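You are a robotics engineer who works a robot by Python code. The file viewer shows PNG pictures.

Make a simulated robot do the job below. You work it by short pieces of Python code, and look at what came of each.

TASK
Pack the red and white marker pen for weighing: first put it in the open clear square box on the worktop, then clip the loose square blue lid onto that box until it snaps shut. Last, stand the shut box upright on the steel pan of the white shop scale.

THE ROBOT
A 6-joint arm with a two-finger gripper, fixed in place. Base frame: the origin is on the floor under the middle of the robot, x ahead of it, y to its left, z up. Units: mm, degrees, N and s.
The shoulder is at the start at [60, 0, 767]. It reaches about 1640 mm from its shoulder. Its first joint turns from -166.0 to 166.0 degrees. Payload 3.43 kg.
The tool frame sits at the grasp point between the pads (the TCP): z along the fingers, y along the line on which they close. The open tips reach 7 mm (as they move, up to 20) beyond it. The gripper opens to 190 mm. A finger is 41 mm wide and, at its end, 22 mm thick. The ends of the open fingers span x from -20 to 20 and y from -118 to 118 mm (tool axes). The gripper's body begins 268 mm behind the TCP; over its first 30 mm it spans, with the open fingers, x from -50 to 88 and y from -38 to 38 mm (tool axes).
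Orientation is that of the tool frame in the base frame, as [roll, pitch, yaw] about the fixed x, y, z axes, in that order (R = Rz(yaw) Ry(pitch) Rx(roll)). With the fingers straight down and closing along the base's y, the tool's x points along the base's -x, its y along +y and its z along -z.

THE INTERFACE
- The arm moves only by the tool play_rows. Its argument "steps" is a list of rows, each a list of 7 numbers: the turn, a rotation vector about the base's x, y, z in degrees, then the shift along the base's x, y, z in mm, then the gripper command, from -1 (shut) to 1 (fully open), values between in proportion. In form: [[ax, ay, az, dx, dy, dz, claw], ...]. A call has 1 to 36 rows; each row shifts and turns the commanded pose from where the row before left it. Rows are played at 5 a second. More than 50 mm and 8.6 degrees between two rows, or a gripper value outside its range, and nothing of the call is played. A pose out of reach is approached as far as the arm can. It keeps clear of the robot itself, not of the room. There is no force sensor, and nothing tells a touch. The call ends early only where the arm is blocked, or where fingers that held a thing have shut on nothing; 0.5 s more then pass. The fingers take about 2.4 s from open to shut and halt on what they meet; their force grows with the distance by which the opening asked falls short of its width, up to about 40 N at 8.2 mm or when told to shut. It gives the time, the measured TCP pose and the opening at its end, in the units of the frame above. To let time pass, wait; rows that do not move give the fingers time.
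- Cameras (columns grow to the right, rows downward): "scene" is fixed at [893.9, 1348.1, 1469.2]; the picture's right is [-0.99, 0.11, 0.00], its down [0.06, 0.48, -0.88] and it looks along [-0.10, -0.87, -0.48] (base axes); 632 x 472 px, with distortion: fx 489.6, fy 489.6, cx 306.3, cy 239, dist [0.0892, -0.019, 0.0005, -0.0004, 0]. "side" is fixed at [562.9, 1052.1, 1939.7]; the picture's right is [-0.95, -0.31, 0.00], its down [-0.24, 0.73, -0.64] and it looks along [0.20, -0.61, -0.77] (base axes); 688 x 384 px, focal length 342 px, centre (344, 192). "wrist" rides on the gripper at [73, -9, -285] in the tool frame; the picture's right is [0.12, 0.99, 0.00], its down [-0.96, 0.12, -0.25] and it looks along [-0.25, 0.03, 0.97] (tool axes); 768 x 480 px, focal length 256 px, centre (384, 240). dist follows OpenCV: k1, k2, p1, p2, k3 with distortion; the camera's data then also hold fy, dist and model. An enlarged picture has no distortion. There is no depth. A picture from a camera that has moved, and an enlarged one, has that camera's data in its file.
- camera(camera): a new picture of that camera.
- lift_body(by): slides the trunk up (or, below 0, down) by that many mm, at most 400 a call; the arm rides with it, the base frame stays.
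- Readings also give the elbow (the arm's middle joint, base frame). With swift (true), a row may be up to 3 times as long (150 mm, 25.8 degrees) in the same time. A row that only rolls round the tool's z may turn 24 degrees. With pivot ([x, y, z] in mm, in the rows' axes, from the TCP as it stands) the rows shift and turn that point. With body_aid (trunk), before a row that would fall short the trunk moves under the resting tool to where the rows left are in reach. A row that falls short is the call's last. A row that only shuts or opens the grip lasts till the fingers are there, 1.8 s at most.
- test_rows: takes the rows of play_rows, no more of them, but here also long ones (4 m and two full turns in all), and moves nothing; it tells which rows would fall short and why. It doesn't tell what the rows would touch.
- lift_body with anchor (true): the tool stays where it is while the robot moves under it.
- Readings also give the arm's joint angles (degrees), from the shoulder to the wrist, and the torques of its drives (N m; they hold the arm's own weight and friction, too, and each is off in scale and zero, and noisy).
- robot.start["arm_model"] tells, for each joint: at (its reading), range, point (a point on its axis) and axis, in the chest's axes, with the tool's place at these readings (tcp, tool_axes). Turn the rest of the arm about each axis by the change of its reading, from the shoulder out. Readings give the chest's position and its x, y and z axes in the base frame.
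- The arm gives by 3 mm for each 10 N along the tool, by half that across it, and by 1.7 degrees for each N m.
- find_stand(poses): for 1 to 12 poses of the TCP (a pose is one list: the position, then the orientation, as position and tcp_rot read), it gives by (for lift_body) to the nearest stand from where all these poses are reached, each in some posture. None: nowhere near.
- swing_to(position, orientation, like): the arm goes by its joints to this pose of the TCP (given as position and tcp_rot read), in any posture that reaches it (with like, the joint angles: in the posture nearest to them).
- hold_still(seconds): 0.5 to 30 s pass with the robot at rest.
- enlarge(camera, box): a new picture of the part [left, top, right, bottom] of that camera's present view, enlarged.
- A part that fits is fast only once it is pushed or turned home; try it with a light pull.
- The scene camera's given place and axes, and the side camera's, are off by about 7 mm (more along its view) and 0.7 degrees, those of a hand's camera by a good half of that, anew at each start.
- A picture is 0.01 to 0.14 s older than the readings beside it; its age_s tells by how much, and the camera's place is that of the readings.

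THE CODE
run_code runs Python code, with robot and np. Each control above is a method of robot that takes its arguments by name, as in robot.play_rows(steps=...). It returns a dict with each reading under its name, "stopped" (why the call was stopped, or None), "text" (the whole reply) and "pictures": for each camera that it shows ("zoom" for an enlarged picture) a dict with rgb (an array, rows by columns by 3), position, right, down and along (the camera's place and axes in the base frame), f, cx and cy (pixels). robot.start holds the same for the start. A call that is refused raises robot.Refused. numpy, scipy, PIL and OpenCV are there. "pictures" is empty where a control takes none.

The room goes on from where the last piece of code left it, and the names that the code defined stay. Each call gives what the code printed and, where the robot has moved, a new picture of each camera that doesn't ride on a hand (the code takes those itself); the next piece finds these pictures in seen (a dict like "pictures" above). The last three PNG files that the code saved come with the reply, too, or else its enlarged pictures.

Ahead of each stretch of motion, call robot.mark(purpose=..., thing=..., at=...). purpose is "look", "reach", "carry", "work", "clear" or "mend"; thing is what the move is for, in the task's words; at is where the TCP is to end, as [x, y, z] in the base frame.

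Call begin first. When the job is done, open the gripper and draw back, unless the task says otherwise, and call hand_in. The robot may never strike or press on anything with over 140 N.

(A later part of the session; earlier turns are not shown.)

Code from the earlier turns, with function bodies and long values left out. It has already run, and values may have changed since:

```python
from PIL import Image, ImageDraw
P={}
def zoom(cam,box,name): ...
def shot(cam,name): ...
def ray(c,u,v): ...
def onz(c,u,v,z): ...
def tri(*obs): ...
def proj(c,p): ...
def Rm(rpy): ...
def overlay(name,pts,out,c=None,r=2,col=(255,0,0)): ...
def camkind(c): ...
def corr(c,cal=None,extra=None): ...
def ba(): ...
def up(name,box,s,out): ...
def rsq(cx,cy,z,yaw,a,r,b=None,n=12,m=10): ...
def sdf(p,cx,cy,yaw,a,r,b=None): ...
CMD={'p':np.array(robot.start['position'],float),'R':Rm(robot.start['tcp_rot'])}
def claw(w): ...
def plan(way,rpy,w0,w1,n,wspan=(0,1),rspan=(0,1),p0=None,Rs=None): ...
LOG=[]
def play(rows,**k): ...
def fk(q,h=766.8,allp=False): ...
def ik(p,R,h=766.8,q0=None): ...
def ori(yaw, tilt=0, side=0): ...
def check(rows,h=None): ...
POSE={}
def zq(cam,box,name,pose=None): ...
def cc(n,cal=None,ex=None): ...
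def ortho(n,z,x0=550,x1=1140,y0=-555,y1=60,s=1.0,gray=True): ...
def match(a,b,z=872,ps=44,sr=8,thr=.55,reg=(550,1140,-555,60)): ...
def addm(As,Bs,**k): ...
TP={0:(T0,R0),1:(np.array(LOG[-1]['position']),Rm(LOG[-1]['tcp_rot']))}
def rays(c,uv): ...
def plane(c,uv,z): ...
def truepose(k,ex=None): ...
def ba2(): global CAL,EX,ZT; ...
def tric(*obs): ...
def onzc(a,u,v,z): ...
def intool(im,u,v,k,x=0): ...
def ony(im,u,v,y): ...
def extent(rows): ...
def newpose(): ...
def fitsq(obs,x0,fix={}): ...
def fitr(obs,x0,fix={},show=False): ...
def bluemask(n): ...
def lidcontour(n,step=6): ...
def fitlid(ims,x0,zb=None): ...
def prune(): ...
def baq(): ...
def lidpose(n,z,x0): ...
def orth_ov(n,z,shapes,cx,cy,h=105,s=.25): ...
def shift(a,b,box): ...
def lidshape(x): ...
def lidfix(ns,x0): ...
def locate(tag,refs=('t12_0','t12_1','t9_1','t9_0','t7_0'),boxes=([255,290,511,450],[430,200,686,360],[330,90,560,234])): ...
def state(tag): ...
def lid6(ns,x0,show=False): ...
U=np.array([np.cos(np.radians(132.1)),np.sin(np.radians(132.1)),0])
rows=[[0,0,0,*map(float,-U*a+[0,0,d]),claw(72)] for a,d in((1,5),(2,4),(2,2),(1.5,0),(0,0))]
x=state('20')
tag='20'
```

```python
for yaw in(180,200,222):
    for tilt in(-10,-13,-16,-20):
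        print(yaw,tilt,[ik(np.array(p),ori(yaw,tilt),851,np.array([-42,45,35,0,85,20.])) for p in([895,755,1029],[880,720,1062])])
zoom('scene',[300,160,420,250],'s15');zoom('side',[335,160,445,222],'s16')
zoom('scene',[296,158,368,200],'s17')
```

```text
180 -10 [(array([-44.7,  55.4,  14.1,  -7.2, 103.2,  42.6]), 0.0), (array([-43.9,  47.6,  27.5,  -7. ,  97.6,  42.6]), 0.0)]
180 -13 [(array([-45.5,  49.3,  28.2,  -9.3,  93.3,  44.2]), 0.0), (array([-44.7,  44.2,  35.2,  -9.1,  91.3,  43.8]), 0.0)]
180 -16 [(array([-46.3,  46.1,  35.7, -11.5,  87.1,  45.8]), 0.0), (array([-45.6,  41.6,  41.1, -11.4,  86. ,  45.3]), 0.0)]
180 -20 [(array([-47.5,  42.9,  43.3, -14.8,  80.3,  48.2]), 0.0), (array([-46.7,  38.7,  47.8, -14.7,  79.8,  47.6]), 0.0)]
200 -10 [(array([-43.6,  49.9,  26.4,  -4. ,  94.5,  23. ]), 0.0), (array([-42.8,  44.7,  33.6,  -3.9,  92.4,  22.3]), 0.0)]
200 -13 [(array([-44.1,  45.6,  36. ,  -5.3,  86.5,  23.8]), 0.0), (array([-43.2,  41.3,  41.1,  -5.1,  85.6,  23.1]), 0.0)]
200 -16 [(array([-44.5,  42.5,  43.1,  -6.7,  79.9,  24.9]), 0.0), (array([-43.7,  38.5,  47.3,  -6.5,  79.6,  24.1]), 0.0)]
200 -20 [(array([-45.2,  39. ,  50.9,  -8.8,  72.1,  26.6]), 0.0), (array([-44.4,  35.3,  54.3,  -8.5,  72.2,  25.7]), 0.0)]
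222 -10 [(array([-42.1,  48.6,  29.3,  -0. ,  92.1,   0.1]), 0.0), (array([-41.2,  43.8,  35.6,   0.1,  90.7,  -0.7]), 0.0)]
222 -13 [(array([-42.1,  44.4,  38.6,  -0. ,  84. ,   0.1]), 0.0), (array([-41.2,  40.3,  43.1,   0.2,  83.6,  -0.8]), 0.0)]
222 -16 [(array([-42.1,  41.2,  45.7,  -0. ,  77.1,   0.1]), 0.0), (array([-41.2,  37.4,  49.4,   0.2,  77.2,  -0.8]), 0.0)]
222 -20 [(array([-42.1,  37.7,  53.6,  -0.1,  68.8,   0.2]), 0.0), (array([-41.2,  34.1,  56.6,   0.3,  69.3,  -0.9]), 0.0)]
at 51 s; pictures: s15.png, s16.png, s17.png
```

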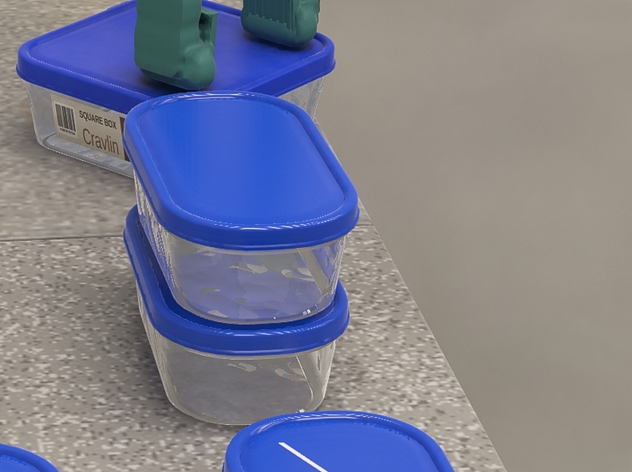

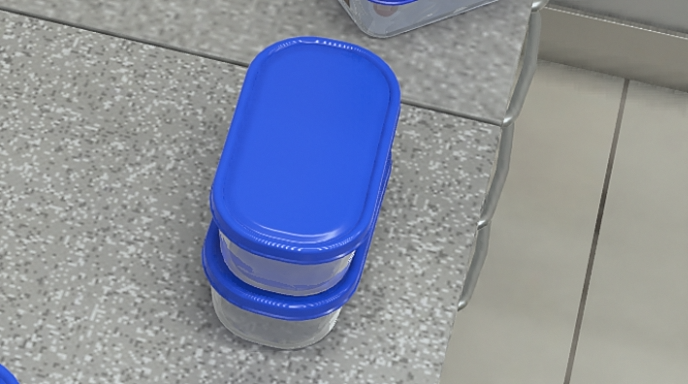

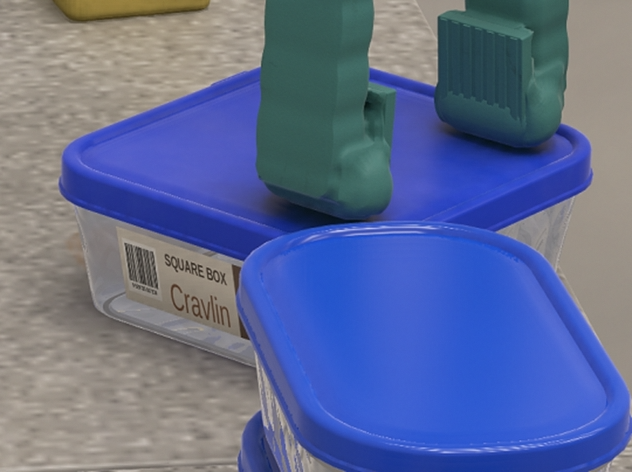

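```python
C1=np.array([651.0,-86.7,0]);g=C1-5*U
robot.mark(purpose='reach',thing='square blue lid',at=[float(g[0]),float(g[1]),926])
rows0=[[0,0,0,-1,1,12,claw(72)],[0,0,0,0,0,12,claw(72)]]
rows,pts=plan([C1+14*U+[0,0,963],g+[0,0,958]],ori(132.3,-12),72,178,8,wspan=(0,.8),p0=CMD['p']+[-1,1,24])
rows1=[[0,0,0,0,0,-d,claw(178)] for d in(4,9,11,8.5)]
t=robot.test_rows(steps=rows0+rows+rows1);print(t['text'])
play(rows0+rows+rows1)
x=state('21');tag='21'
lid6(['sd'+tag,'sc'+tag],x);y=lid6(['l'+tag,'sd'+tag,'sc'+tag],x)
T,R=truepose(max(TP));print(R.T@(np.array([y[0],y[1],y[3]])-T))
```

```text
max step 7.2 1.9
every row is in reach
time_s: 54.5
position: [654.4, -90.5, 925.3]
tcp_rot: [-179.8, 11.9, 132.3]
width: 177.5
joint angles: [2.8, 2.2, 0.0, 118.9, -11.0, 51.1, 51.3]
joint torques: [-2.44, -27.03, -2.02, -19.96, -0.28, -0.07, -0.07]
elbow: [133.9, -6.2, 1552.3]
joints allow a turn about the tool's z of: [120.0, -220.0]
trunk travel left (down, up): [-227.0, 13.0]
chest position: [0.2, 0.1, 851.5]
chest axes: [[1.0, 0.0, 0.0], [0.0, 1.0, 0.0], [0.0, 0.0, 1.0]]
stopped None cmd [654.4 -90.4 925.5]
located 96 [ 0.58 -0.42 -0.42  0.02 -0.03  0.06] 0.025677856848716374
lid x,y,yaw,z [652.26 -87.47  42.53 930.14] 0.38
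tcp [655.2 -90.8 924.9]
['sd21', 'sc21'] x y yaw z roll pitch [652.35 -87.71  42.47 932.75   1.41  -0.76] 0.31
['l21', 'sd21', 'sc21'] x y yaw z roll pitch [652.38 -87.53  42.18 932.2    1.94   0.03] 0.23
[ 2.69672152  0.05167261 -8.02238684]
at 54 s; pictures: scene, side, lw.png, s13.png, s14.png
```

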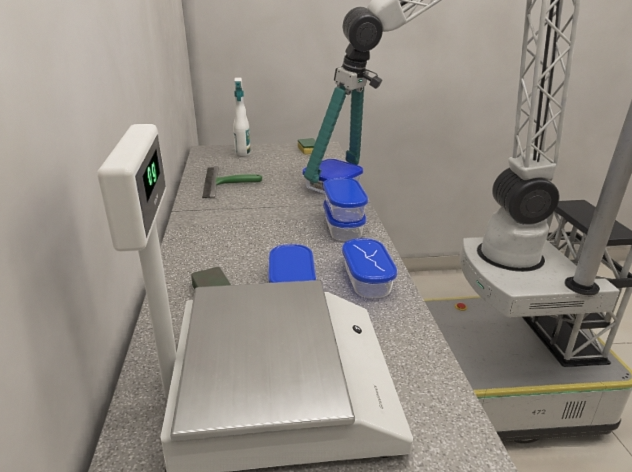

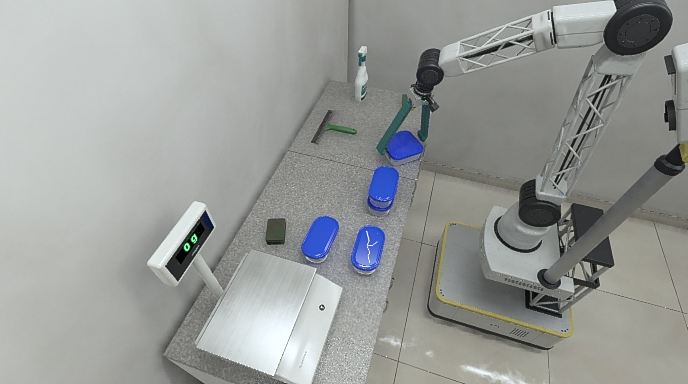

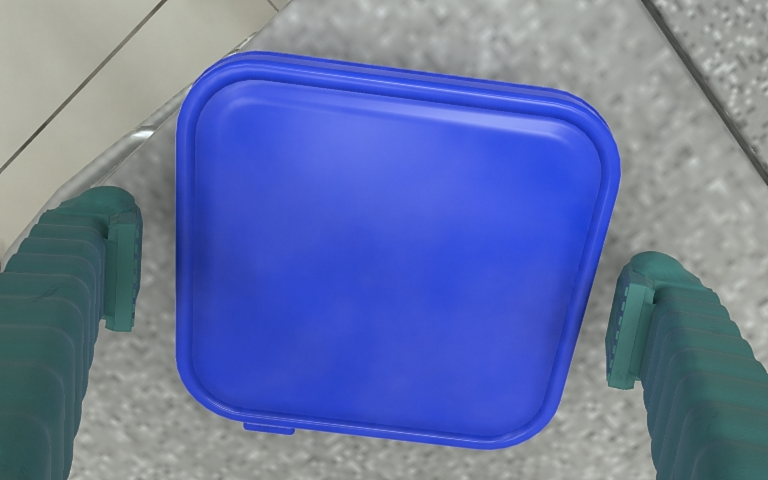

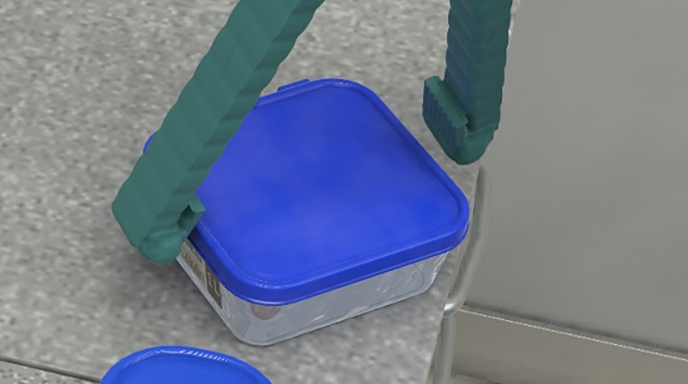

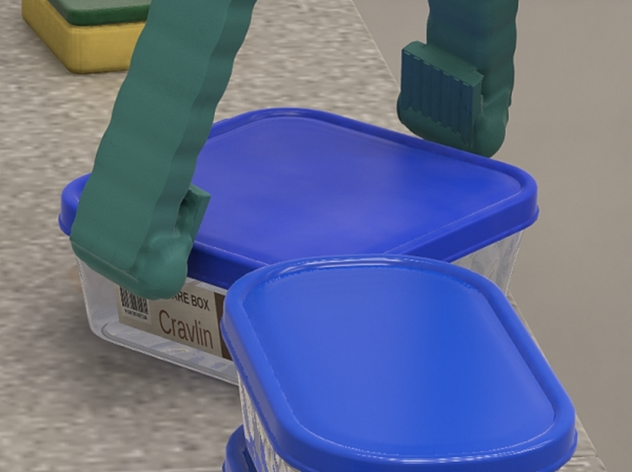

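```python
robot.mark(purpose='work',thing='square blue lid',at=[654.4,-90.4,932.5])
play([[0,0,0,0,0,0,claw(147)],[0,0,0,0,0,3,claw(147)],[0,0,0,0,0,4,claw(147)]])
x=state('22');tag='22'
lid6(['sd'+tag,'sc'+tag],x);y=lid6(['l'+tag,'sd'+tag,'sc'+tag],x)
print('label',shift('sc21','sc22',(140,300,220,360)),shift('sd21','sd22',(225,305,330,355)))
```

```text
time_s: 56.4
position: [654.1, -90.6, 933.9]
tcp_rot: [-179.8, 11.9, 132.3]
width: 158.4
joint angles: [2.8, 2.0, 0.0, 118.4, -10.9, 51.8, 51.1]
joint torques: [-3.22, -27.87, -1.57, -21.09, -0.47, -0.08, -0.09]
elbow: [129.0, -5.3, 1557.8]
joints allow a turn about the tool's z of: [120.0, -220.0]
trunk travel left (down, up): [-227.0, 13.0]
chest position: [0.3, 0.1, 851.5]
chest axes: [[1.0, 0.0, -0.0001], [0.0, 1.0, 0.0], [0.0001, 0.0, 1.0]]
stopped None cmd [654.4 -90.4 932.5]
located 94 [ 0.08  0.36 -0.56  0.04 -0.02  0.07] 0.02555358820393394
lid x,y,yaw,z [651.51 -88.76  42.42 936.34] 0.34
tcp [654.4 -90.  933.3]
['sd22', 'sc22'] x y yaw z roll pitch [651.25 -88.58  42.57 939.57   1.68  -0.54] 0.19
['l22', 'sd22', 'sc22'] x y yaw z roll pitch [651.48 -88.43  42.27 939.17   2.    -0.  ] 0.19
label [  2.09 -17.29] [ 3.71 -8.97]
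at 57 s; pictures: scene, side, lw.png, s13.png, s14.png
```

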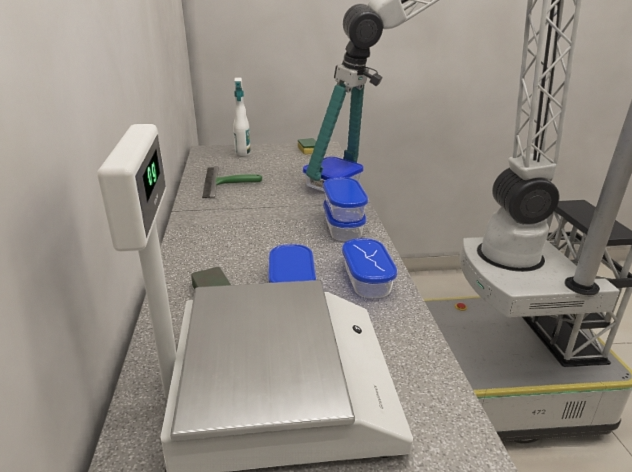

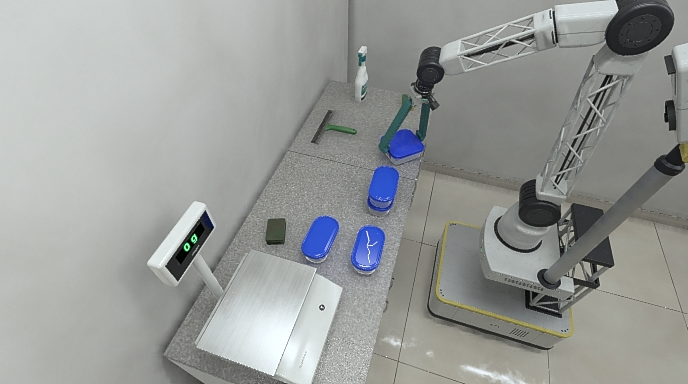

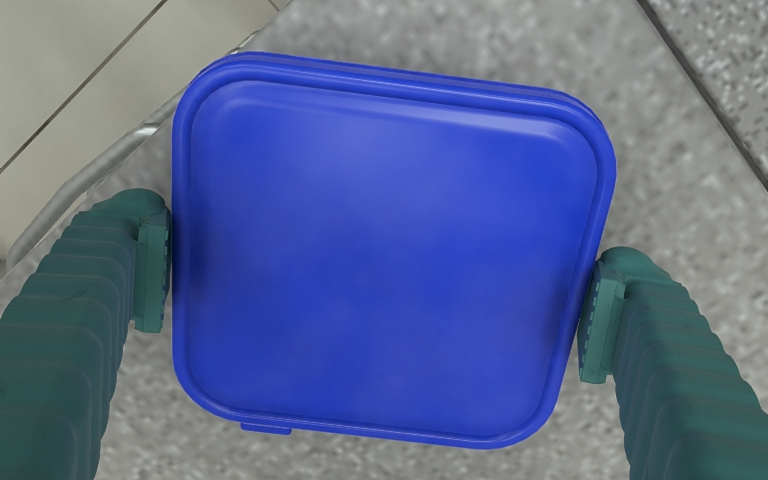

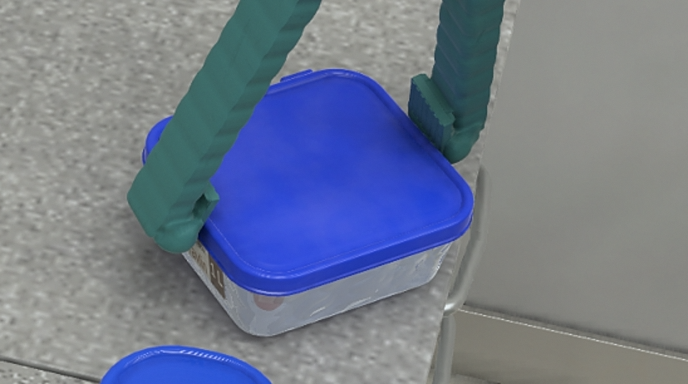

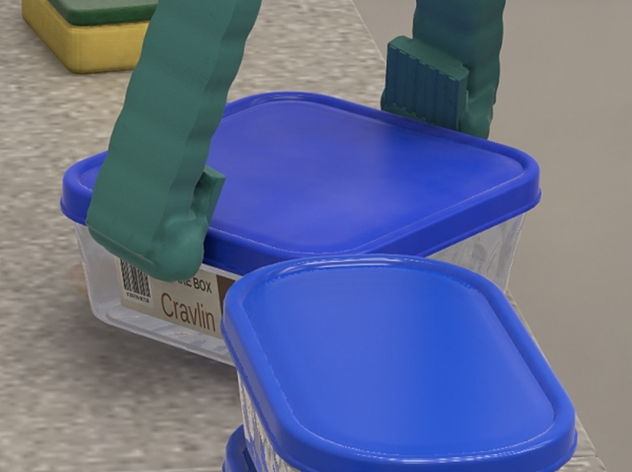

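```python
import time
time.sleep(3)
zq('side',[362,120,452,171],'sd23');zq('scene',[295,145,375,205],'sc23')
print('creep px',shift('sc22','sc23',(140,285,220,345)),shift('sd22','sd23',(225,296,330,346)),shift('sc22','sc23',(470,170,560,290)))
print('pull: lid right',shift('sc21','sc22',(470,140,560,225)),'box bottom, high side',shift('sd21','sd22',(380,268,460,320)),'lid high side',shift('sd21','sd22',(410,185,490,255)))
print('stack top',tric(('s15',195,93),('s16',325,39)),tric(('s15',270,228),('s16',287,248)),onzc('s16',213,200,1010),onzc('s16',245,80,1010))
zoom('side',[130,180,380,320],'s18');zoom('scene',[80,110,440,380],'s19')
PAN=np.array([897.4,757.7,973.0])
rows,pts=plan([[690,-70,985],[790,20,1045],[860,230,1075],[880,560,1072],[890,725,1058],[893,757,1044]],ori(180,-12),147,147,28,rspan=(.1,.85))
print(robot.test_rows(steps=rows+[[0,0,0,0,0,-20,0]])['text']);check(rows)
```

```text
creep px [-0.01  0.02] [-0.02 -0.01] [-0.05  0.02]
pull: lid right [  2.05 -17.07] box bottom, high side [-0.11 -0.21] lid high side [ 3.49 -9.47]
stack top (array([675.5, 116.4, 982. ]), [1.0, 1.0]) (array([662.9, 279.1, 976.1]), [3.2, 3.2]) [ 705.   287.3 1010. ] [ 711.   191.1 1010. ]
max step 48.5 2.8
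every row is in reach
[660. -88. 943.] [  2.6   1.9 117.3 -10.7  52.7  51. ] 0.0 147
[668. -83. 957.] [  2.1   2.1 115.3 -10.5  54.6  51.1] 0.0 147
[680. -76. 974.] [  1.3   2.5 112.9 -10.3  56.7  51.2] 0.0 147
[695. -67. 990.] [  0.5   3.1 110.4 -10.   58.5  50.3] 0.0 147
[ 716.  -52. 1005.] [ -0.8   4.2 107.2  -9.8  60.4  49.4] 0.0 147
[ 741.  -33. 1020.] [ -2.3   5.7 103.6  -9.5  62.4  48.7] 0.0 147
[ 767.   -9. 1034.] [-4.2  7.5 99.8 -9.3 64.4 48.1] 0.0 147
[ 790.   19. 1045.] [-6.3  9.1 96.5 -9.2 66.  47.5] 0.0 147
[ 808.   53. 1053.] [-8.6 10.5 93.6 -9.  67.4 47.1] 0.0 147
[ 825.   92. 1061.] [-11.3  12.1  90.5  -9.   68.9  47. ] 0.0 147
[ 840.  136. 1068.] [-14.3  13.9  87.4  -8.9  70.4  47. ] 0.0 147
[ 852.  183. 1073.] [-17.3  15.6  84.3  -8.9  71.7  47. ] 0.0 147
[ 860.  230. 1075.] [-20.2  17.2  81.7  -8.8  72.7  46.9] 0.0 147
[ 864.  276. 1075.] [-23.   18.8  79.4  -8.8  73.5  46.8] 0.0 147
[ 868.  323. 1075.] [-25.8  20.5  76.8  -8.8  74.4  46.6] 0.0 147
[ 871.  370. 1074.] [-28.4  22.3  73.9  -8.7  75.4  46.3] 0.0 147
[ 873.  417. 1074.] [-30.9  24.3  70.6  -8.6  76.6  45.9] 0.0 147
[ 875.  462. 1073.] [-33.2  26.5  67.1  -8.5  77.9  45.4] 0.0 147
[ 877.  506. 1073.] [-35.3  28.8  63.1  -8.4  79.5  44.9] 0.0 147
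[ 879.  548. 1072.] [-37.2  31.3  58.8  -8.3  81.2  44.3] 0.0 147
[ 882.  587. 1071.] [-38.9  33.9  54.2  -8.2  83.2  43.6] 0.0 147
[ 884.  624. 1069.] [-40.4  36.6  49.3  -8.2  85.3  43. ] 0.0 147
[ 886.  657. 1067.] [-41.7  39.4  44.3  -8.1  87.5  42.4] 0.0 147
[ 887.  687. 1064.] [-42.8  42.2  39.   -8.1  90.   42.2] 0.0 147
[ 889.  712. 1060.] [-43.8  45.2  33.2  -8.3  92.8  42.7] 0.0 147
[ 891.  732. 1056.] [-44.5  48.1  27.4  -8.4  95.8  43. ] 0.0 147
[ 892.  747. 1049.] [-45.   50.6  22.8  -8.5  97.9  43.2] 0.0 147
[ 893.  757. 1044.] [-45.4  52.7  18.8  -8.6  99.9  43.3] 0.0 147
at 57 s; pictures: scene, side, s18.png, s19.png
```

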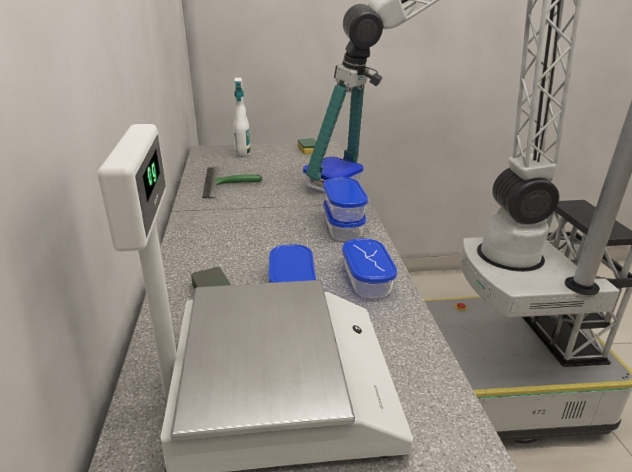

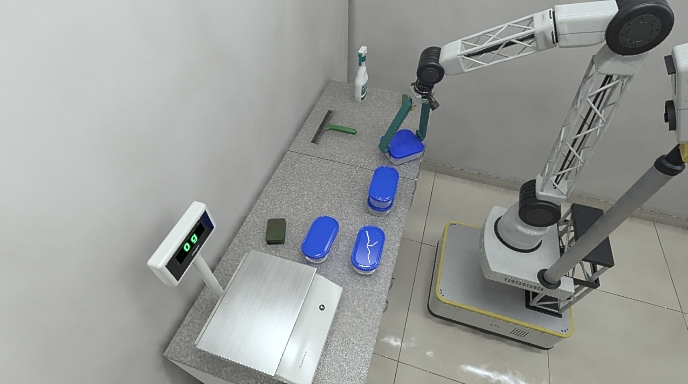

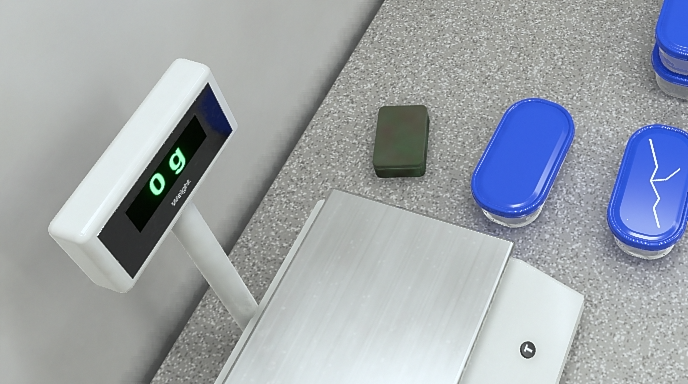

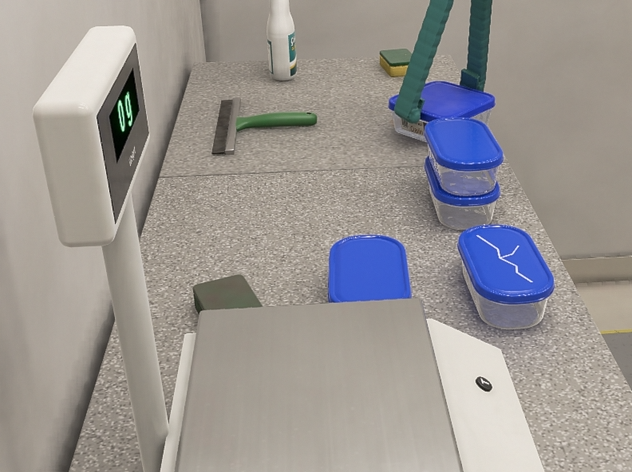

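```python
robot.mark(purpose='carry',thing='shut clear square box',at=[895,757,1026])
rows,pts=plan([[692,-72,988],[800,12,1052],[862,230,1075],[880,560,1070],[891,725,1057],[895,757,1043]],ori(180.2,-12),147,147,30,rspan=(.1,.85))
t=robot.test_rows(steps=rows+[[0,0,0,0,0,-20,claw(147)]]);print(t['text'])
if 'short' not in t['text']:
    play(rows)
    k=newpose();shot('wrist','w24');POSE['w24']=k
    zoom('scene',[150,250,400,437],'sc24');zoom('side',[180,240,360,384],'sd24')
```

```text
max step 46.9 2.7
every row is in reach
time_s: 63.3
position: [894.5, 758.3, 1041.8]
tcp_rot: [-179.8, 12.0, 179.8]
width: 158.4
joint angles: [-45.3, 53.6, 0.0, 16.9, -8.7, 101.0, 43.2]
joint torques: [-2.63, -86.48, -1.54, -19.23, -0.52, -0.26, -0.03]
elbow: [481.1, 425.3, 1230.6]
joints allow a turn about the tool's z of: [130.0, -210.0]
trunk travel left (down, up): [-227.0, 13.0]
chest position: [0.3, 0.4, 851.5]
chest axes: [[1.0, 0.0, -0.0001], [0.0, 1.0, -0.0004], [0.0001, 0.0004, 1.0]]
stopped None cmd [ 895.  757. 1043.]
at 63 s; pictures: scene, side, w24.png, sc24.png, sd24.png
```

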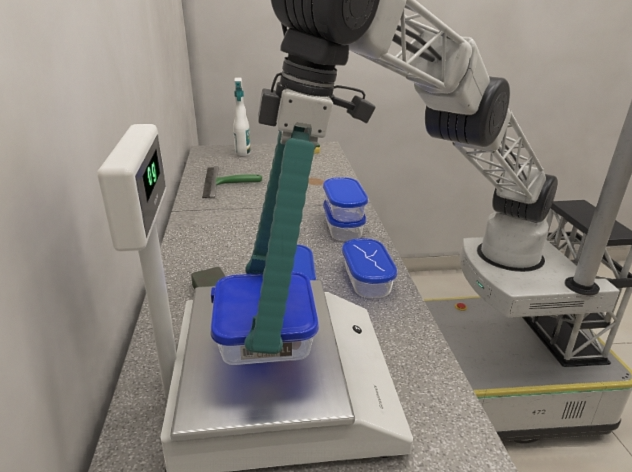

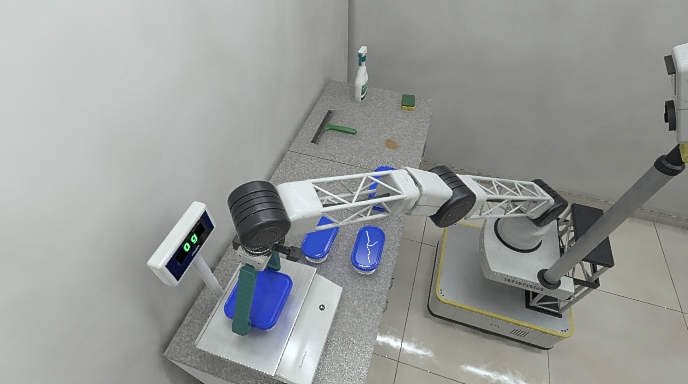

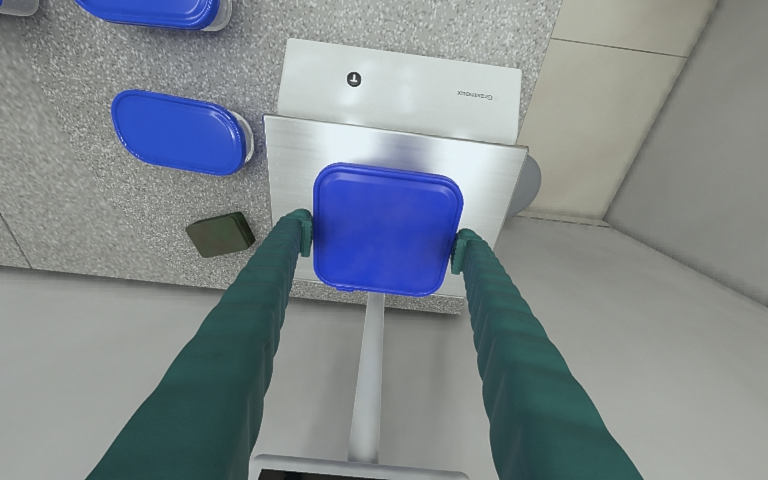

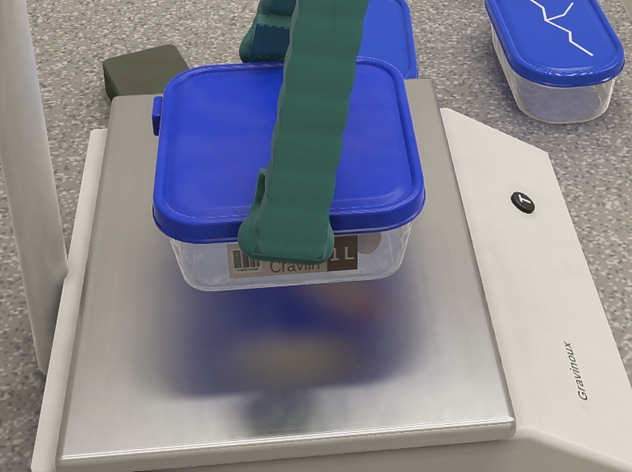

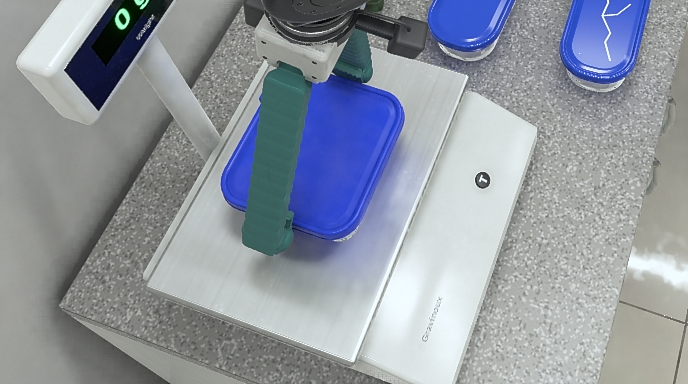

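```python
a=tric(('w24',264.5,114),('z6',386,48),('z7',436,96));b=tric(('w24',528,147),('z6',460,354),('z7',330,363));print(a,b)
zp=(a[0][2]+b[0][2])/2;dz=float(np.clip(zp+53.8-1041.8-.7,-18,-12));print(zp,dz)
play([[0,0,0,1.2*f*3,0,dz*f,claw(147)] for f in(.3,.33,.24,.13)])
zoom('side',[160,215,230,275],'disp');zoom('scene',[170,260,380,417],'sc25')
```

```text
(array([783.5, 604.2, 975.8]), [0.5, 0.1, 0.4]) (array([782.9, 915.8, 972.4]), [0.6, 0.6, 0.8])
974.0999999999999 -14.60000000000009
time_s: 64.9
position: [899.2, 756.8, 1031.3]
tcp_rot: [-179.8, 11.9, 179.8]
width: 159.1
joint angles: [-45.2, 52.9, 0.0, 19.9, -8.6, 98.7, 43.5]
joint torques: [-3.5, -89.18, -2.29, -16.61, -0.34, -1.37, 0.0]
elbow: [479.0, 419.9, 1242.6]
joints allow a turn about the tool's z of: [120.0, -210.0]
trunk travel left (down, up): [-226.0, 14.0]
chest position: [0.3, 0.5, 851.4]
chest axes: [[1.0, 0.0, -0.0002], [0.0, 1.0, -0.0005], [0.0002, 0.0005, 1.0]]
stopped in row 4: the arm was blocked; the commanded pose is now the measured one
stopped stopped in row 4: the arm was blocked; the commanded pose is now the measured one cmd [ 898.6  757.  1028.4]
at 65 s; pictures: scene, side, disp.png, sc25.png
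```

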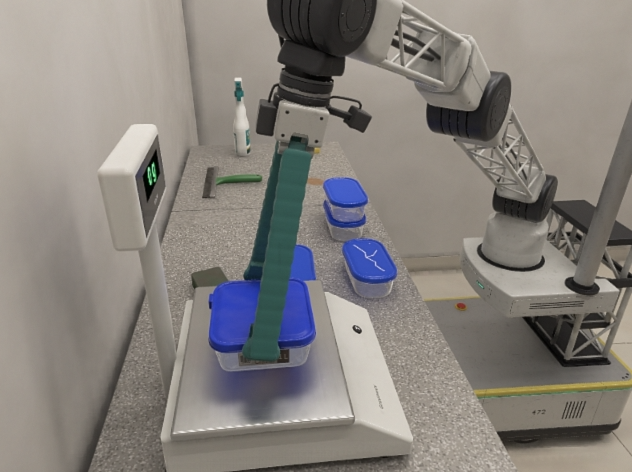

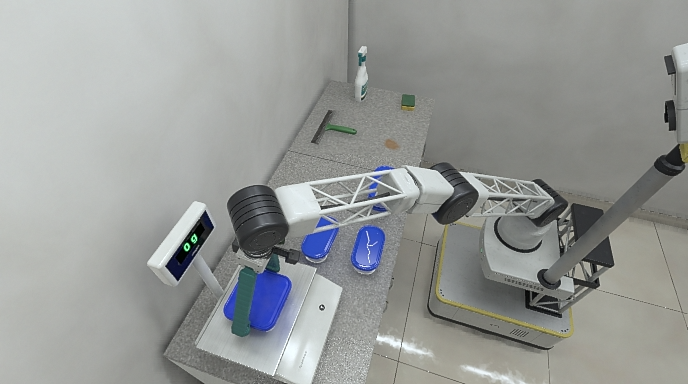

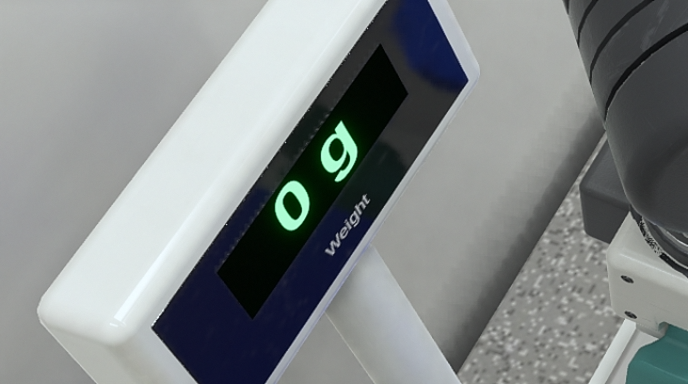

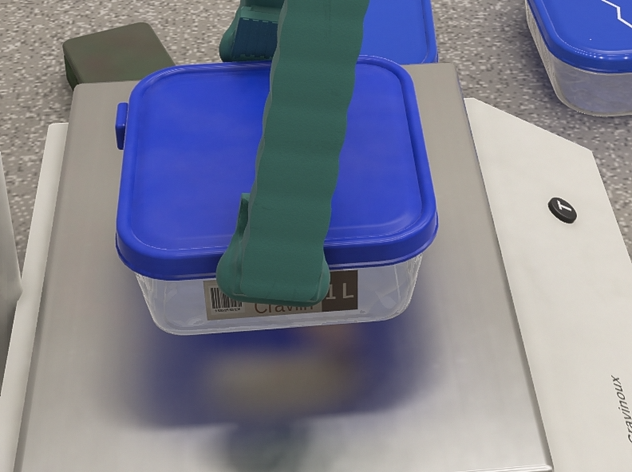

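```python
k=newpose();zoom('wrist',[255,145,515,307],'l25');POSE['l25']=k
y=lid6(['l25'],[895,757,90,1036]);T,R=truepose(k);print('in tool',R.T@(np.array([y[0],y[1],y[3]])-T))
y=lid6(['l22'],[651,-88,42,939]);T,R=truepose(POSE['l22']);print('in tool before',R.T@(np.array([y[0],y[1],y[3]])-T))
print(P['l25']['position'],P['w24']['position'])
zoom('scene',[195,310,335,415],'sc26')
zoom('scene',[90,115,190,235],'disp')
```

```text
['l25'] x y yaw z roll pitch [ 895.14  757.03   89.81 1036.87    1.32    0.09] 0.14
in tool [ 2.82548148  0.19861902 -6.28675763]
['l22'] x y yaw z roll pitch [651.66 -88.45  42.22 938.44   1.74   0.04] 0.14
in tool before [ 1.82766225 -0.98903274 -5.61255839]
[ 767.7  750.3 1294.8] [ 763.8  749.  1306.5]
at 65 s; pictures: l25.png, sc26.png, disp.png
```

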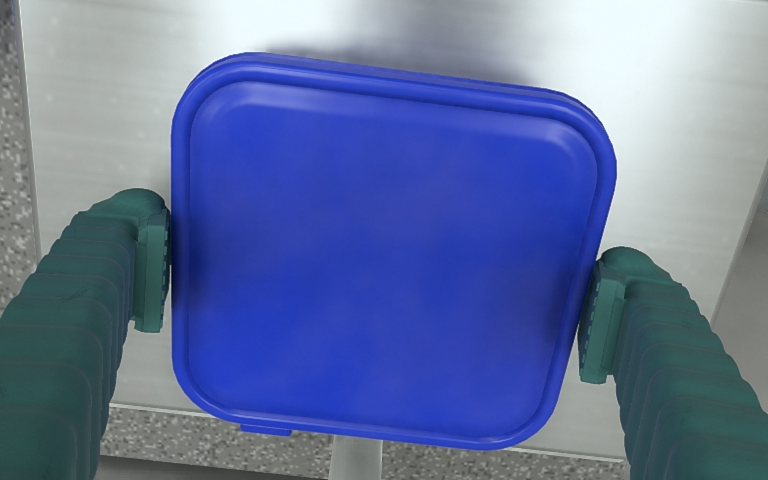

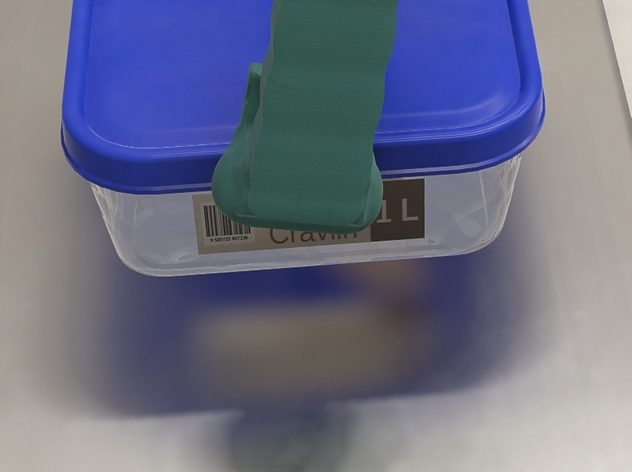

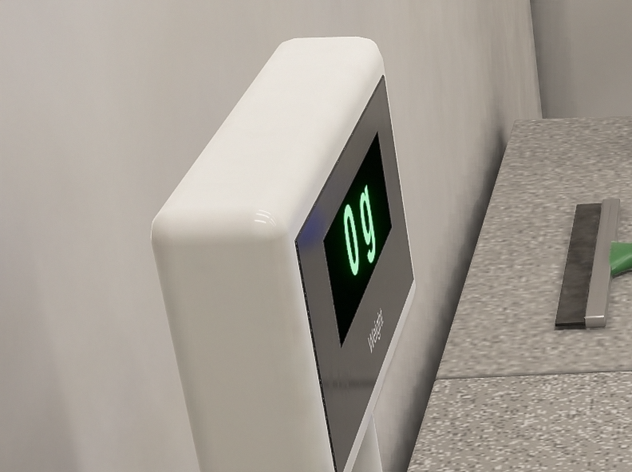

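```python
CMD['p']=np.array(LOG[-1]['position'],float);CMD['R']=Rm(LOG[-1]['tcp_rot'])
robot.mark(purpose='clear',thing='shut clear square box',at=[770,715,1150])
rows,pts=plan([[868,757,1075],[770,715,1150]],ori(180,-12),190,190,8)
rows=[[0,0,0,0,0,0,1.0]]+rows
t=robot.test_rows(steps=rows);print(t['text'])
if 'short' not in t['text']:
    play(rows)
    k=newpose();shot('wrist','w26');POSE['w26']=k
    zoom('scene',[180,265,350,392],'sc27')
    zoom('side',[130,190,370,384],'sd27')
```

```text
max step 31.0 0.1
every row is in reach
time_s: 68.3
position: [769.3, 714.8, 1149.6]
tcp_rot: [-179.9, 12.2, -179.8]
width: 189.6
joint angles: [-49.0, 36.7, 0.0, 39.8, -9.2, 95.3, 47.2]
joint torques: [-3.17, -71.39, -1.78, -20.86, -0.41, 0.3, 0.17]
elbow: [361.5, 347.4, 1390.7]
joints allow a turn about the tool's z of: [120.0, -220.0]
trunk travel left (down, up): [-226.0, 14.0]
chest position: [0.3, 0.4, 851.4]
chest axes: [[1.0, 0.0, -0.0002], [0.0, 1.0, -0.0004], [0.0002, 0.0004, 1.0]]
stopped None cmd [ 770.  715. 1150.]
at 68 s; pictures: scene, side, w26.png, sc27.png, sd27.png
```

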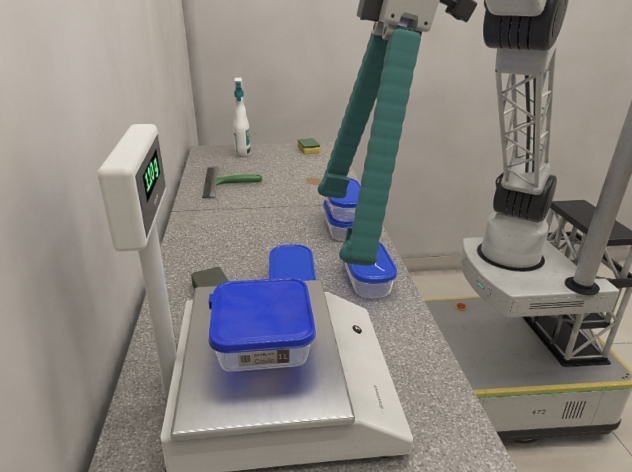

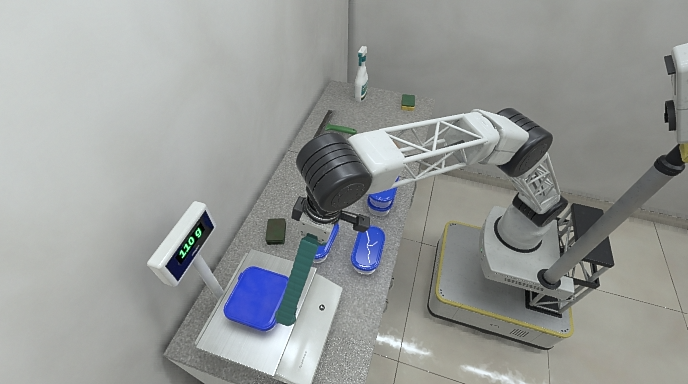

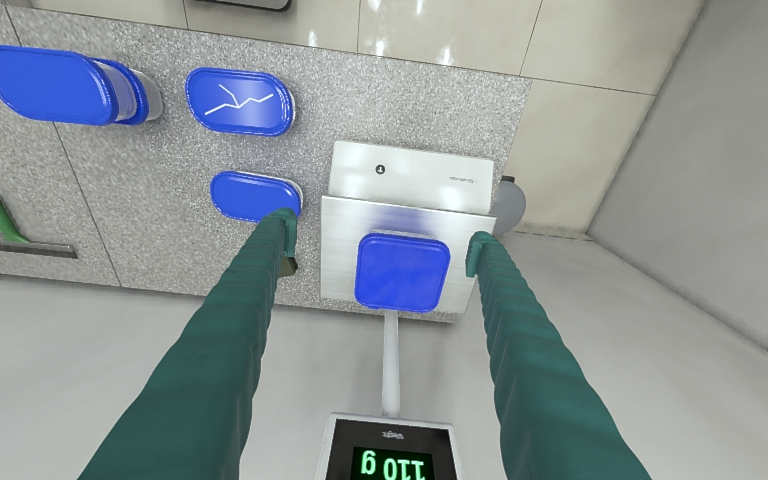

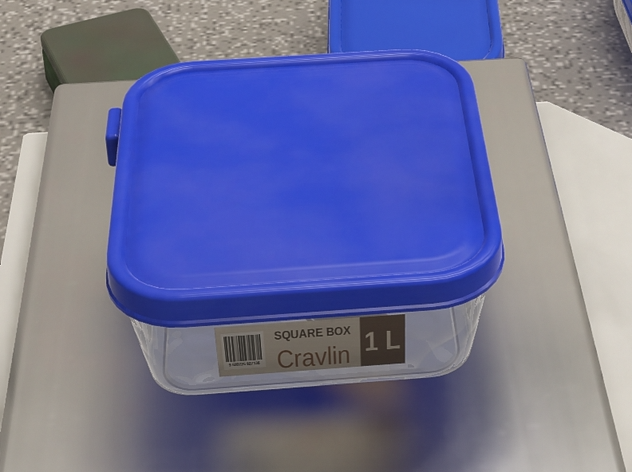

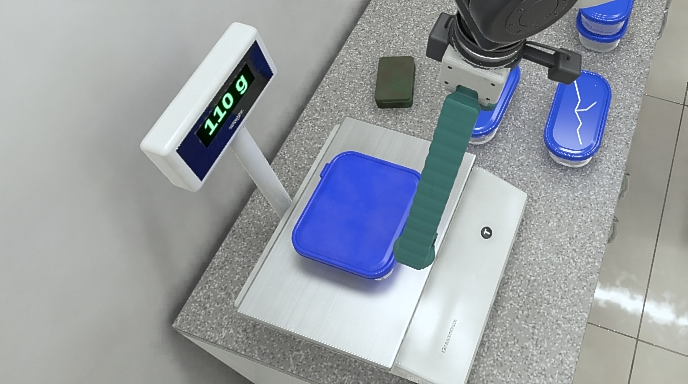

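```python
zoom('wrist',[345,215,465,290],'fin1')
zoom('side',[235,305,295,345],'fin2')
a=robot.start['pictures']['scene']['rgb'];b=robot.camera(camera='scene')['pictures']['scene']['rgb']
Image.fromarray(np.concatenate([a[60:320,170:420],b[60:320,170:420]],1)).resize((1000,520),Image.BICUBIC).save('fin3.png')
```

```text
at 68 s; pictures: fin1.png, fin2.png, fin3.png
```

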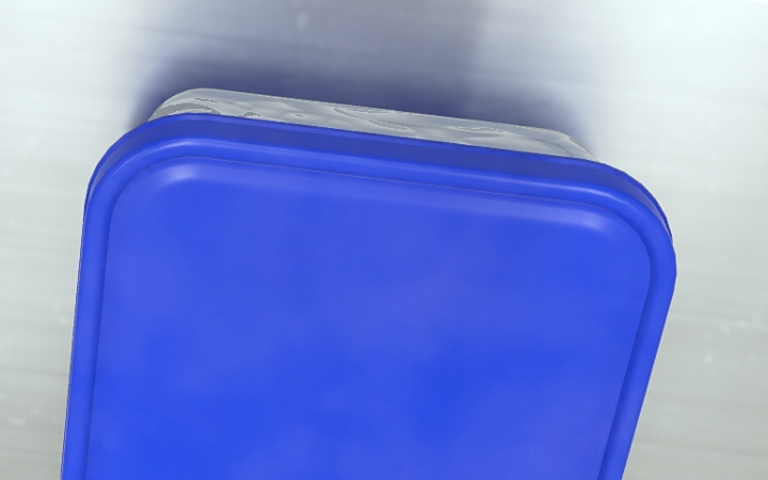

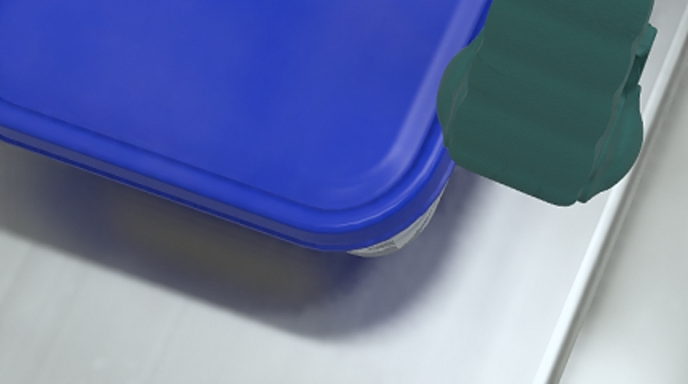

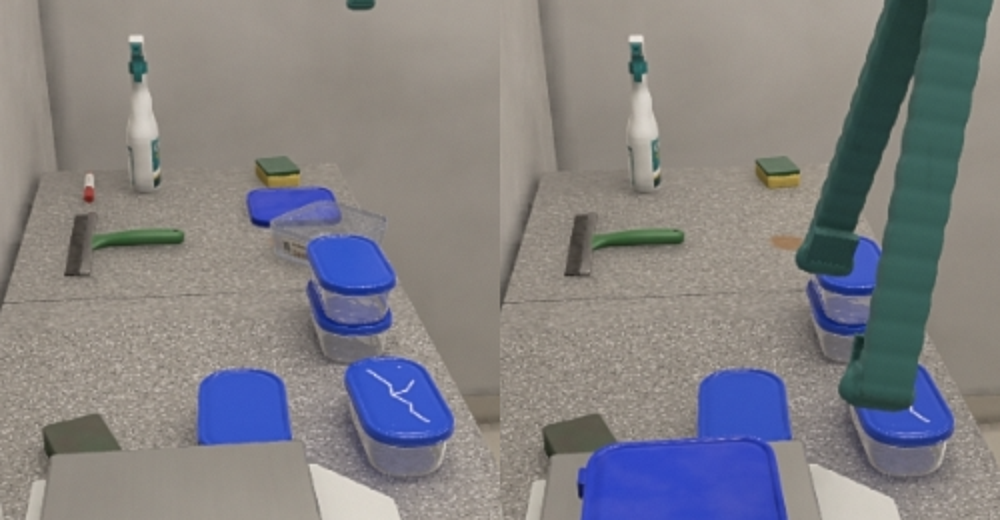

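Request:
hand_in()

```text
Handed in.
```

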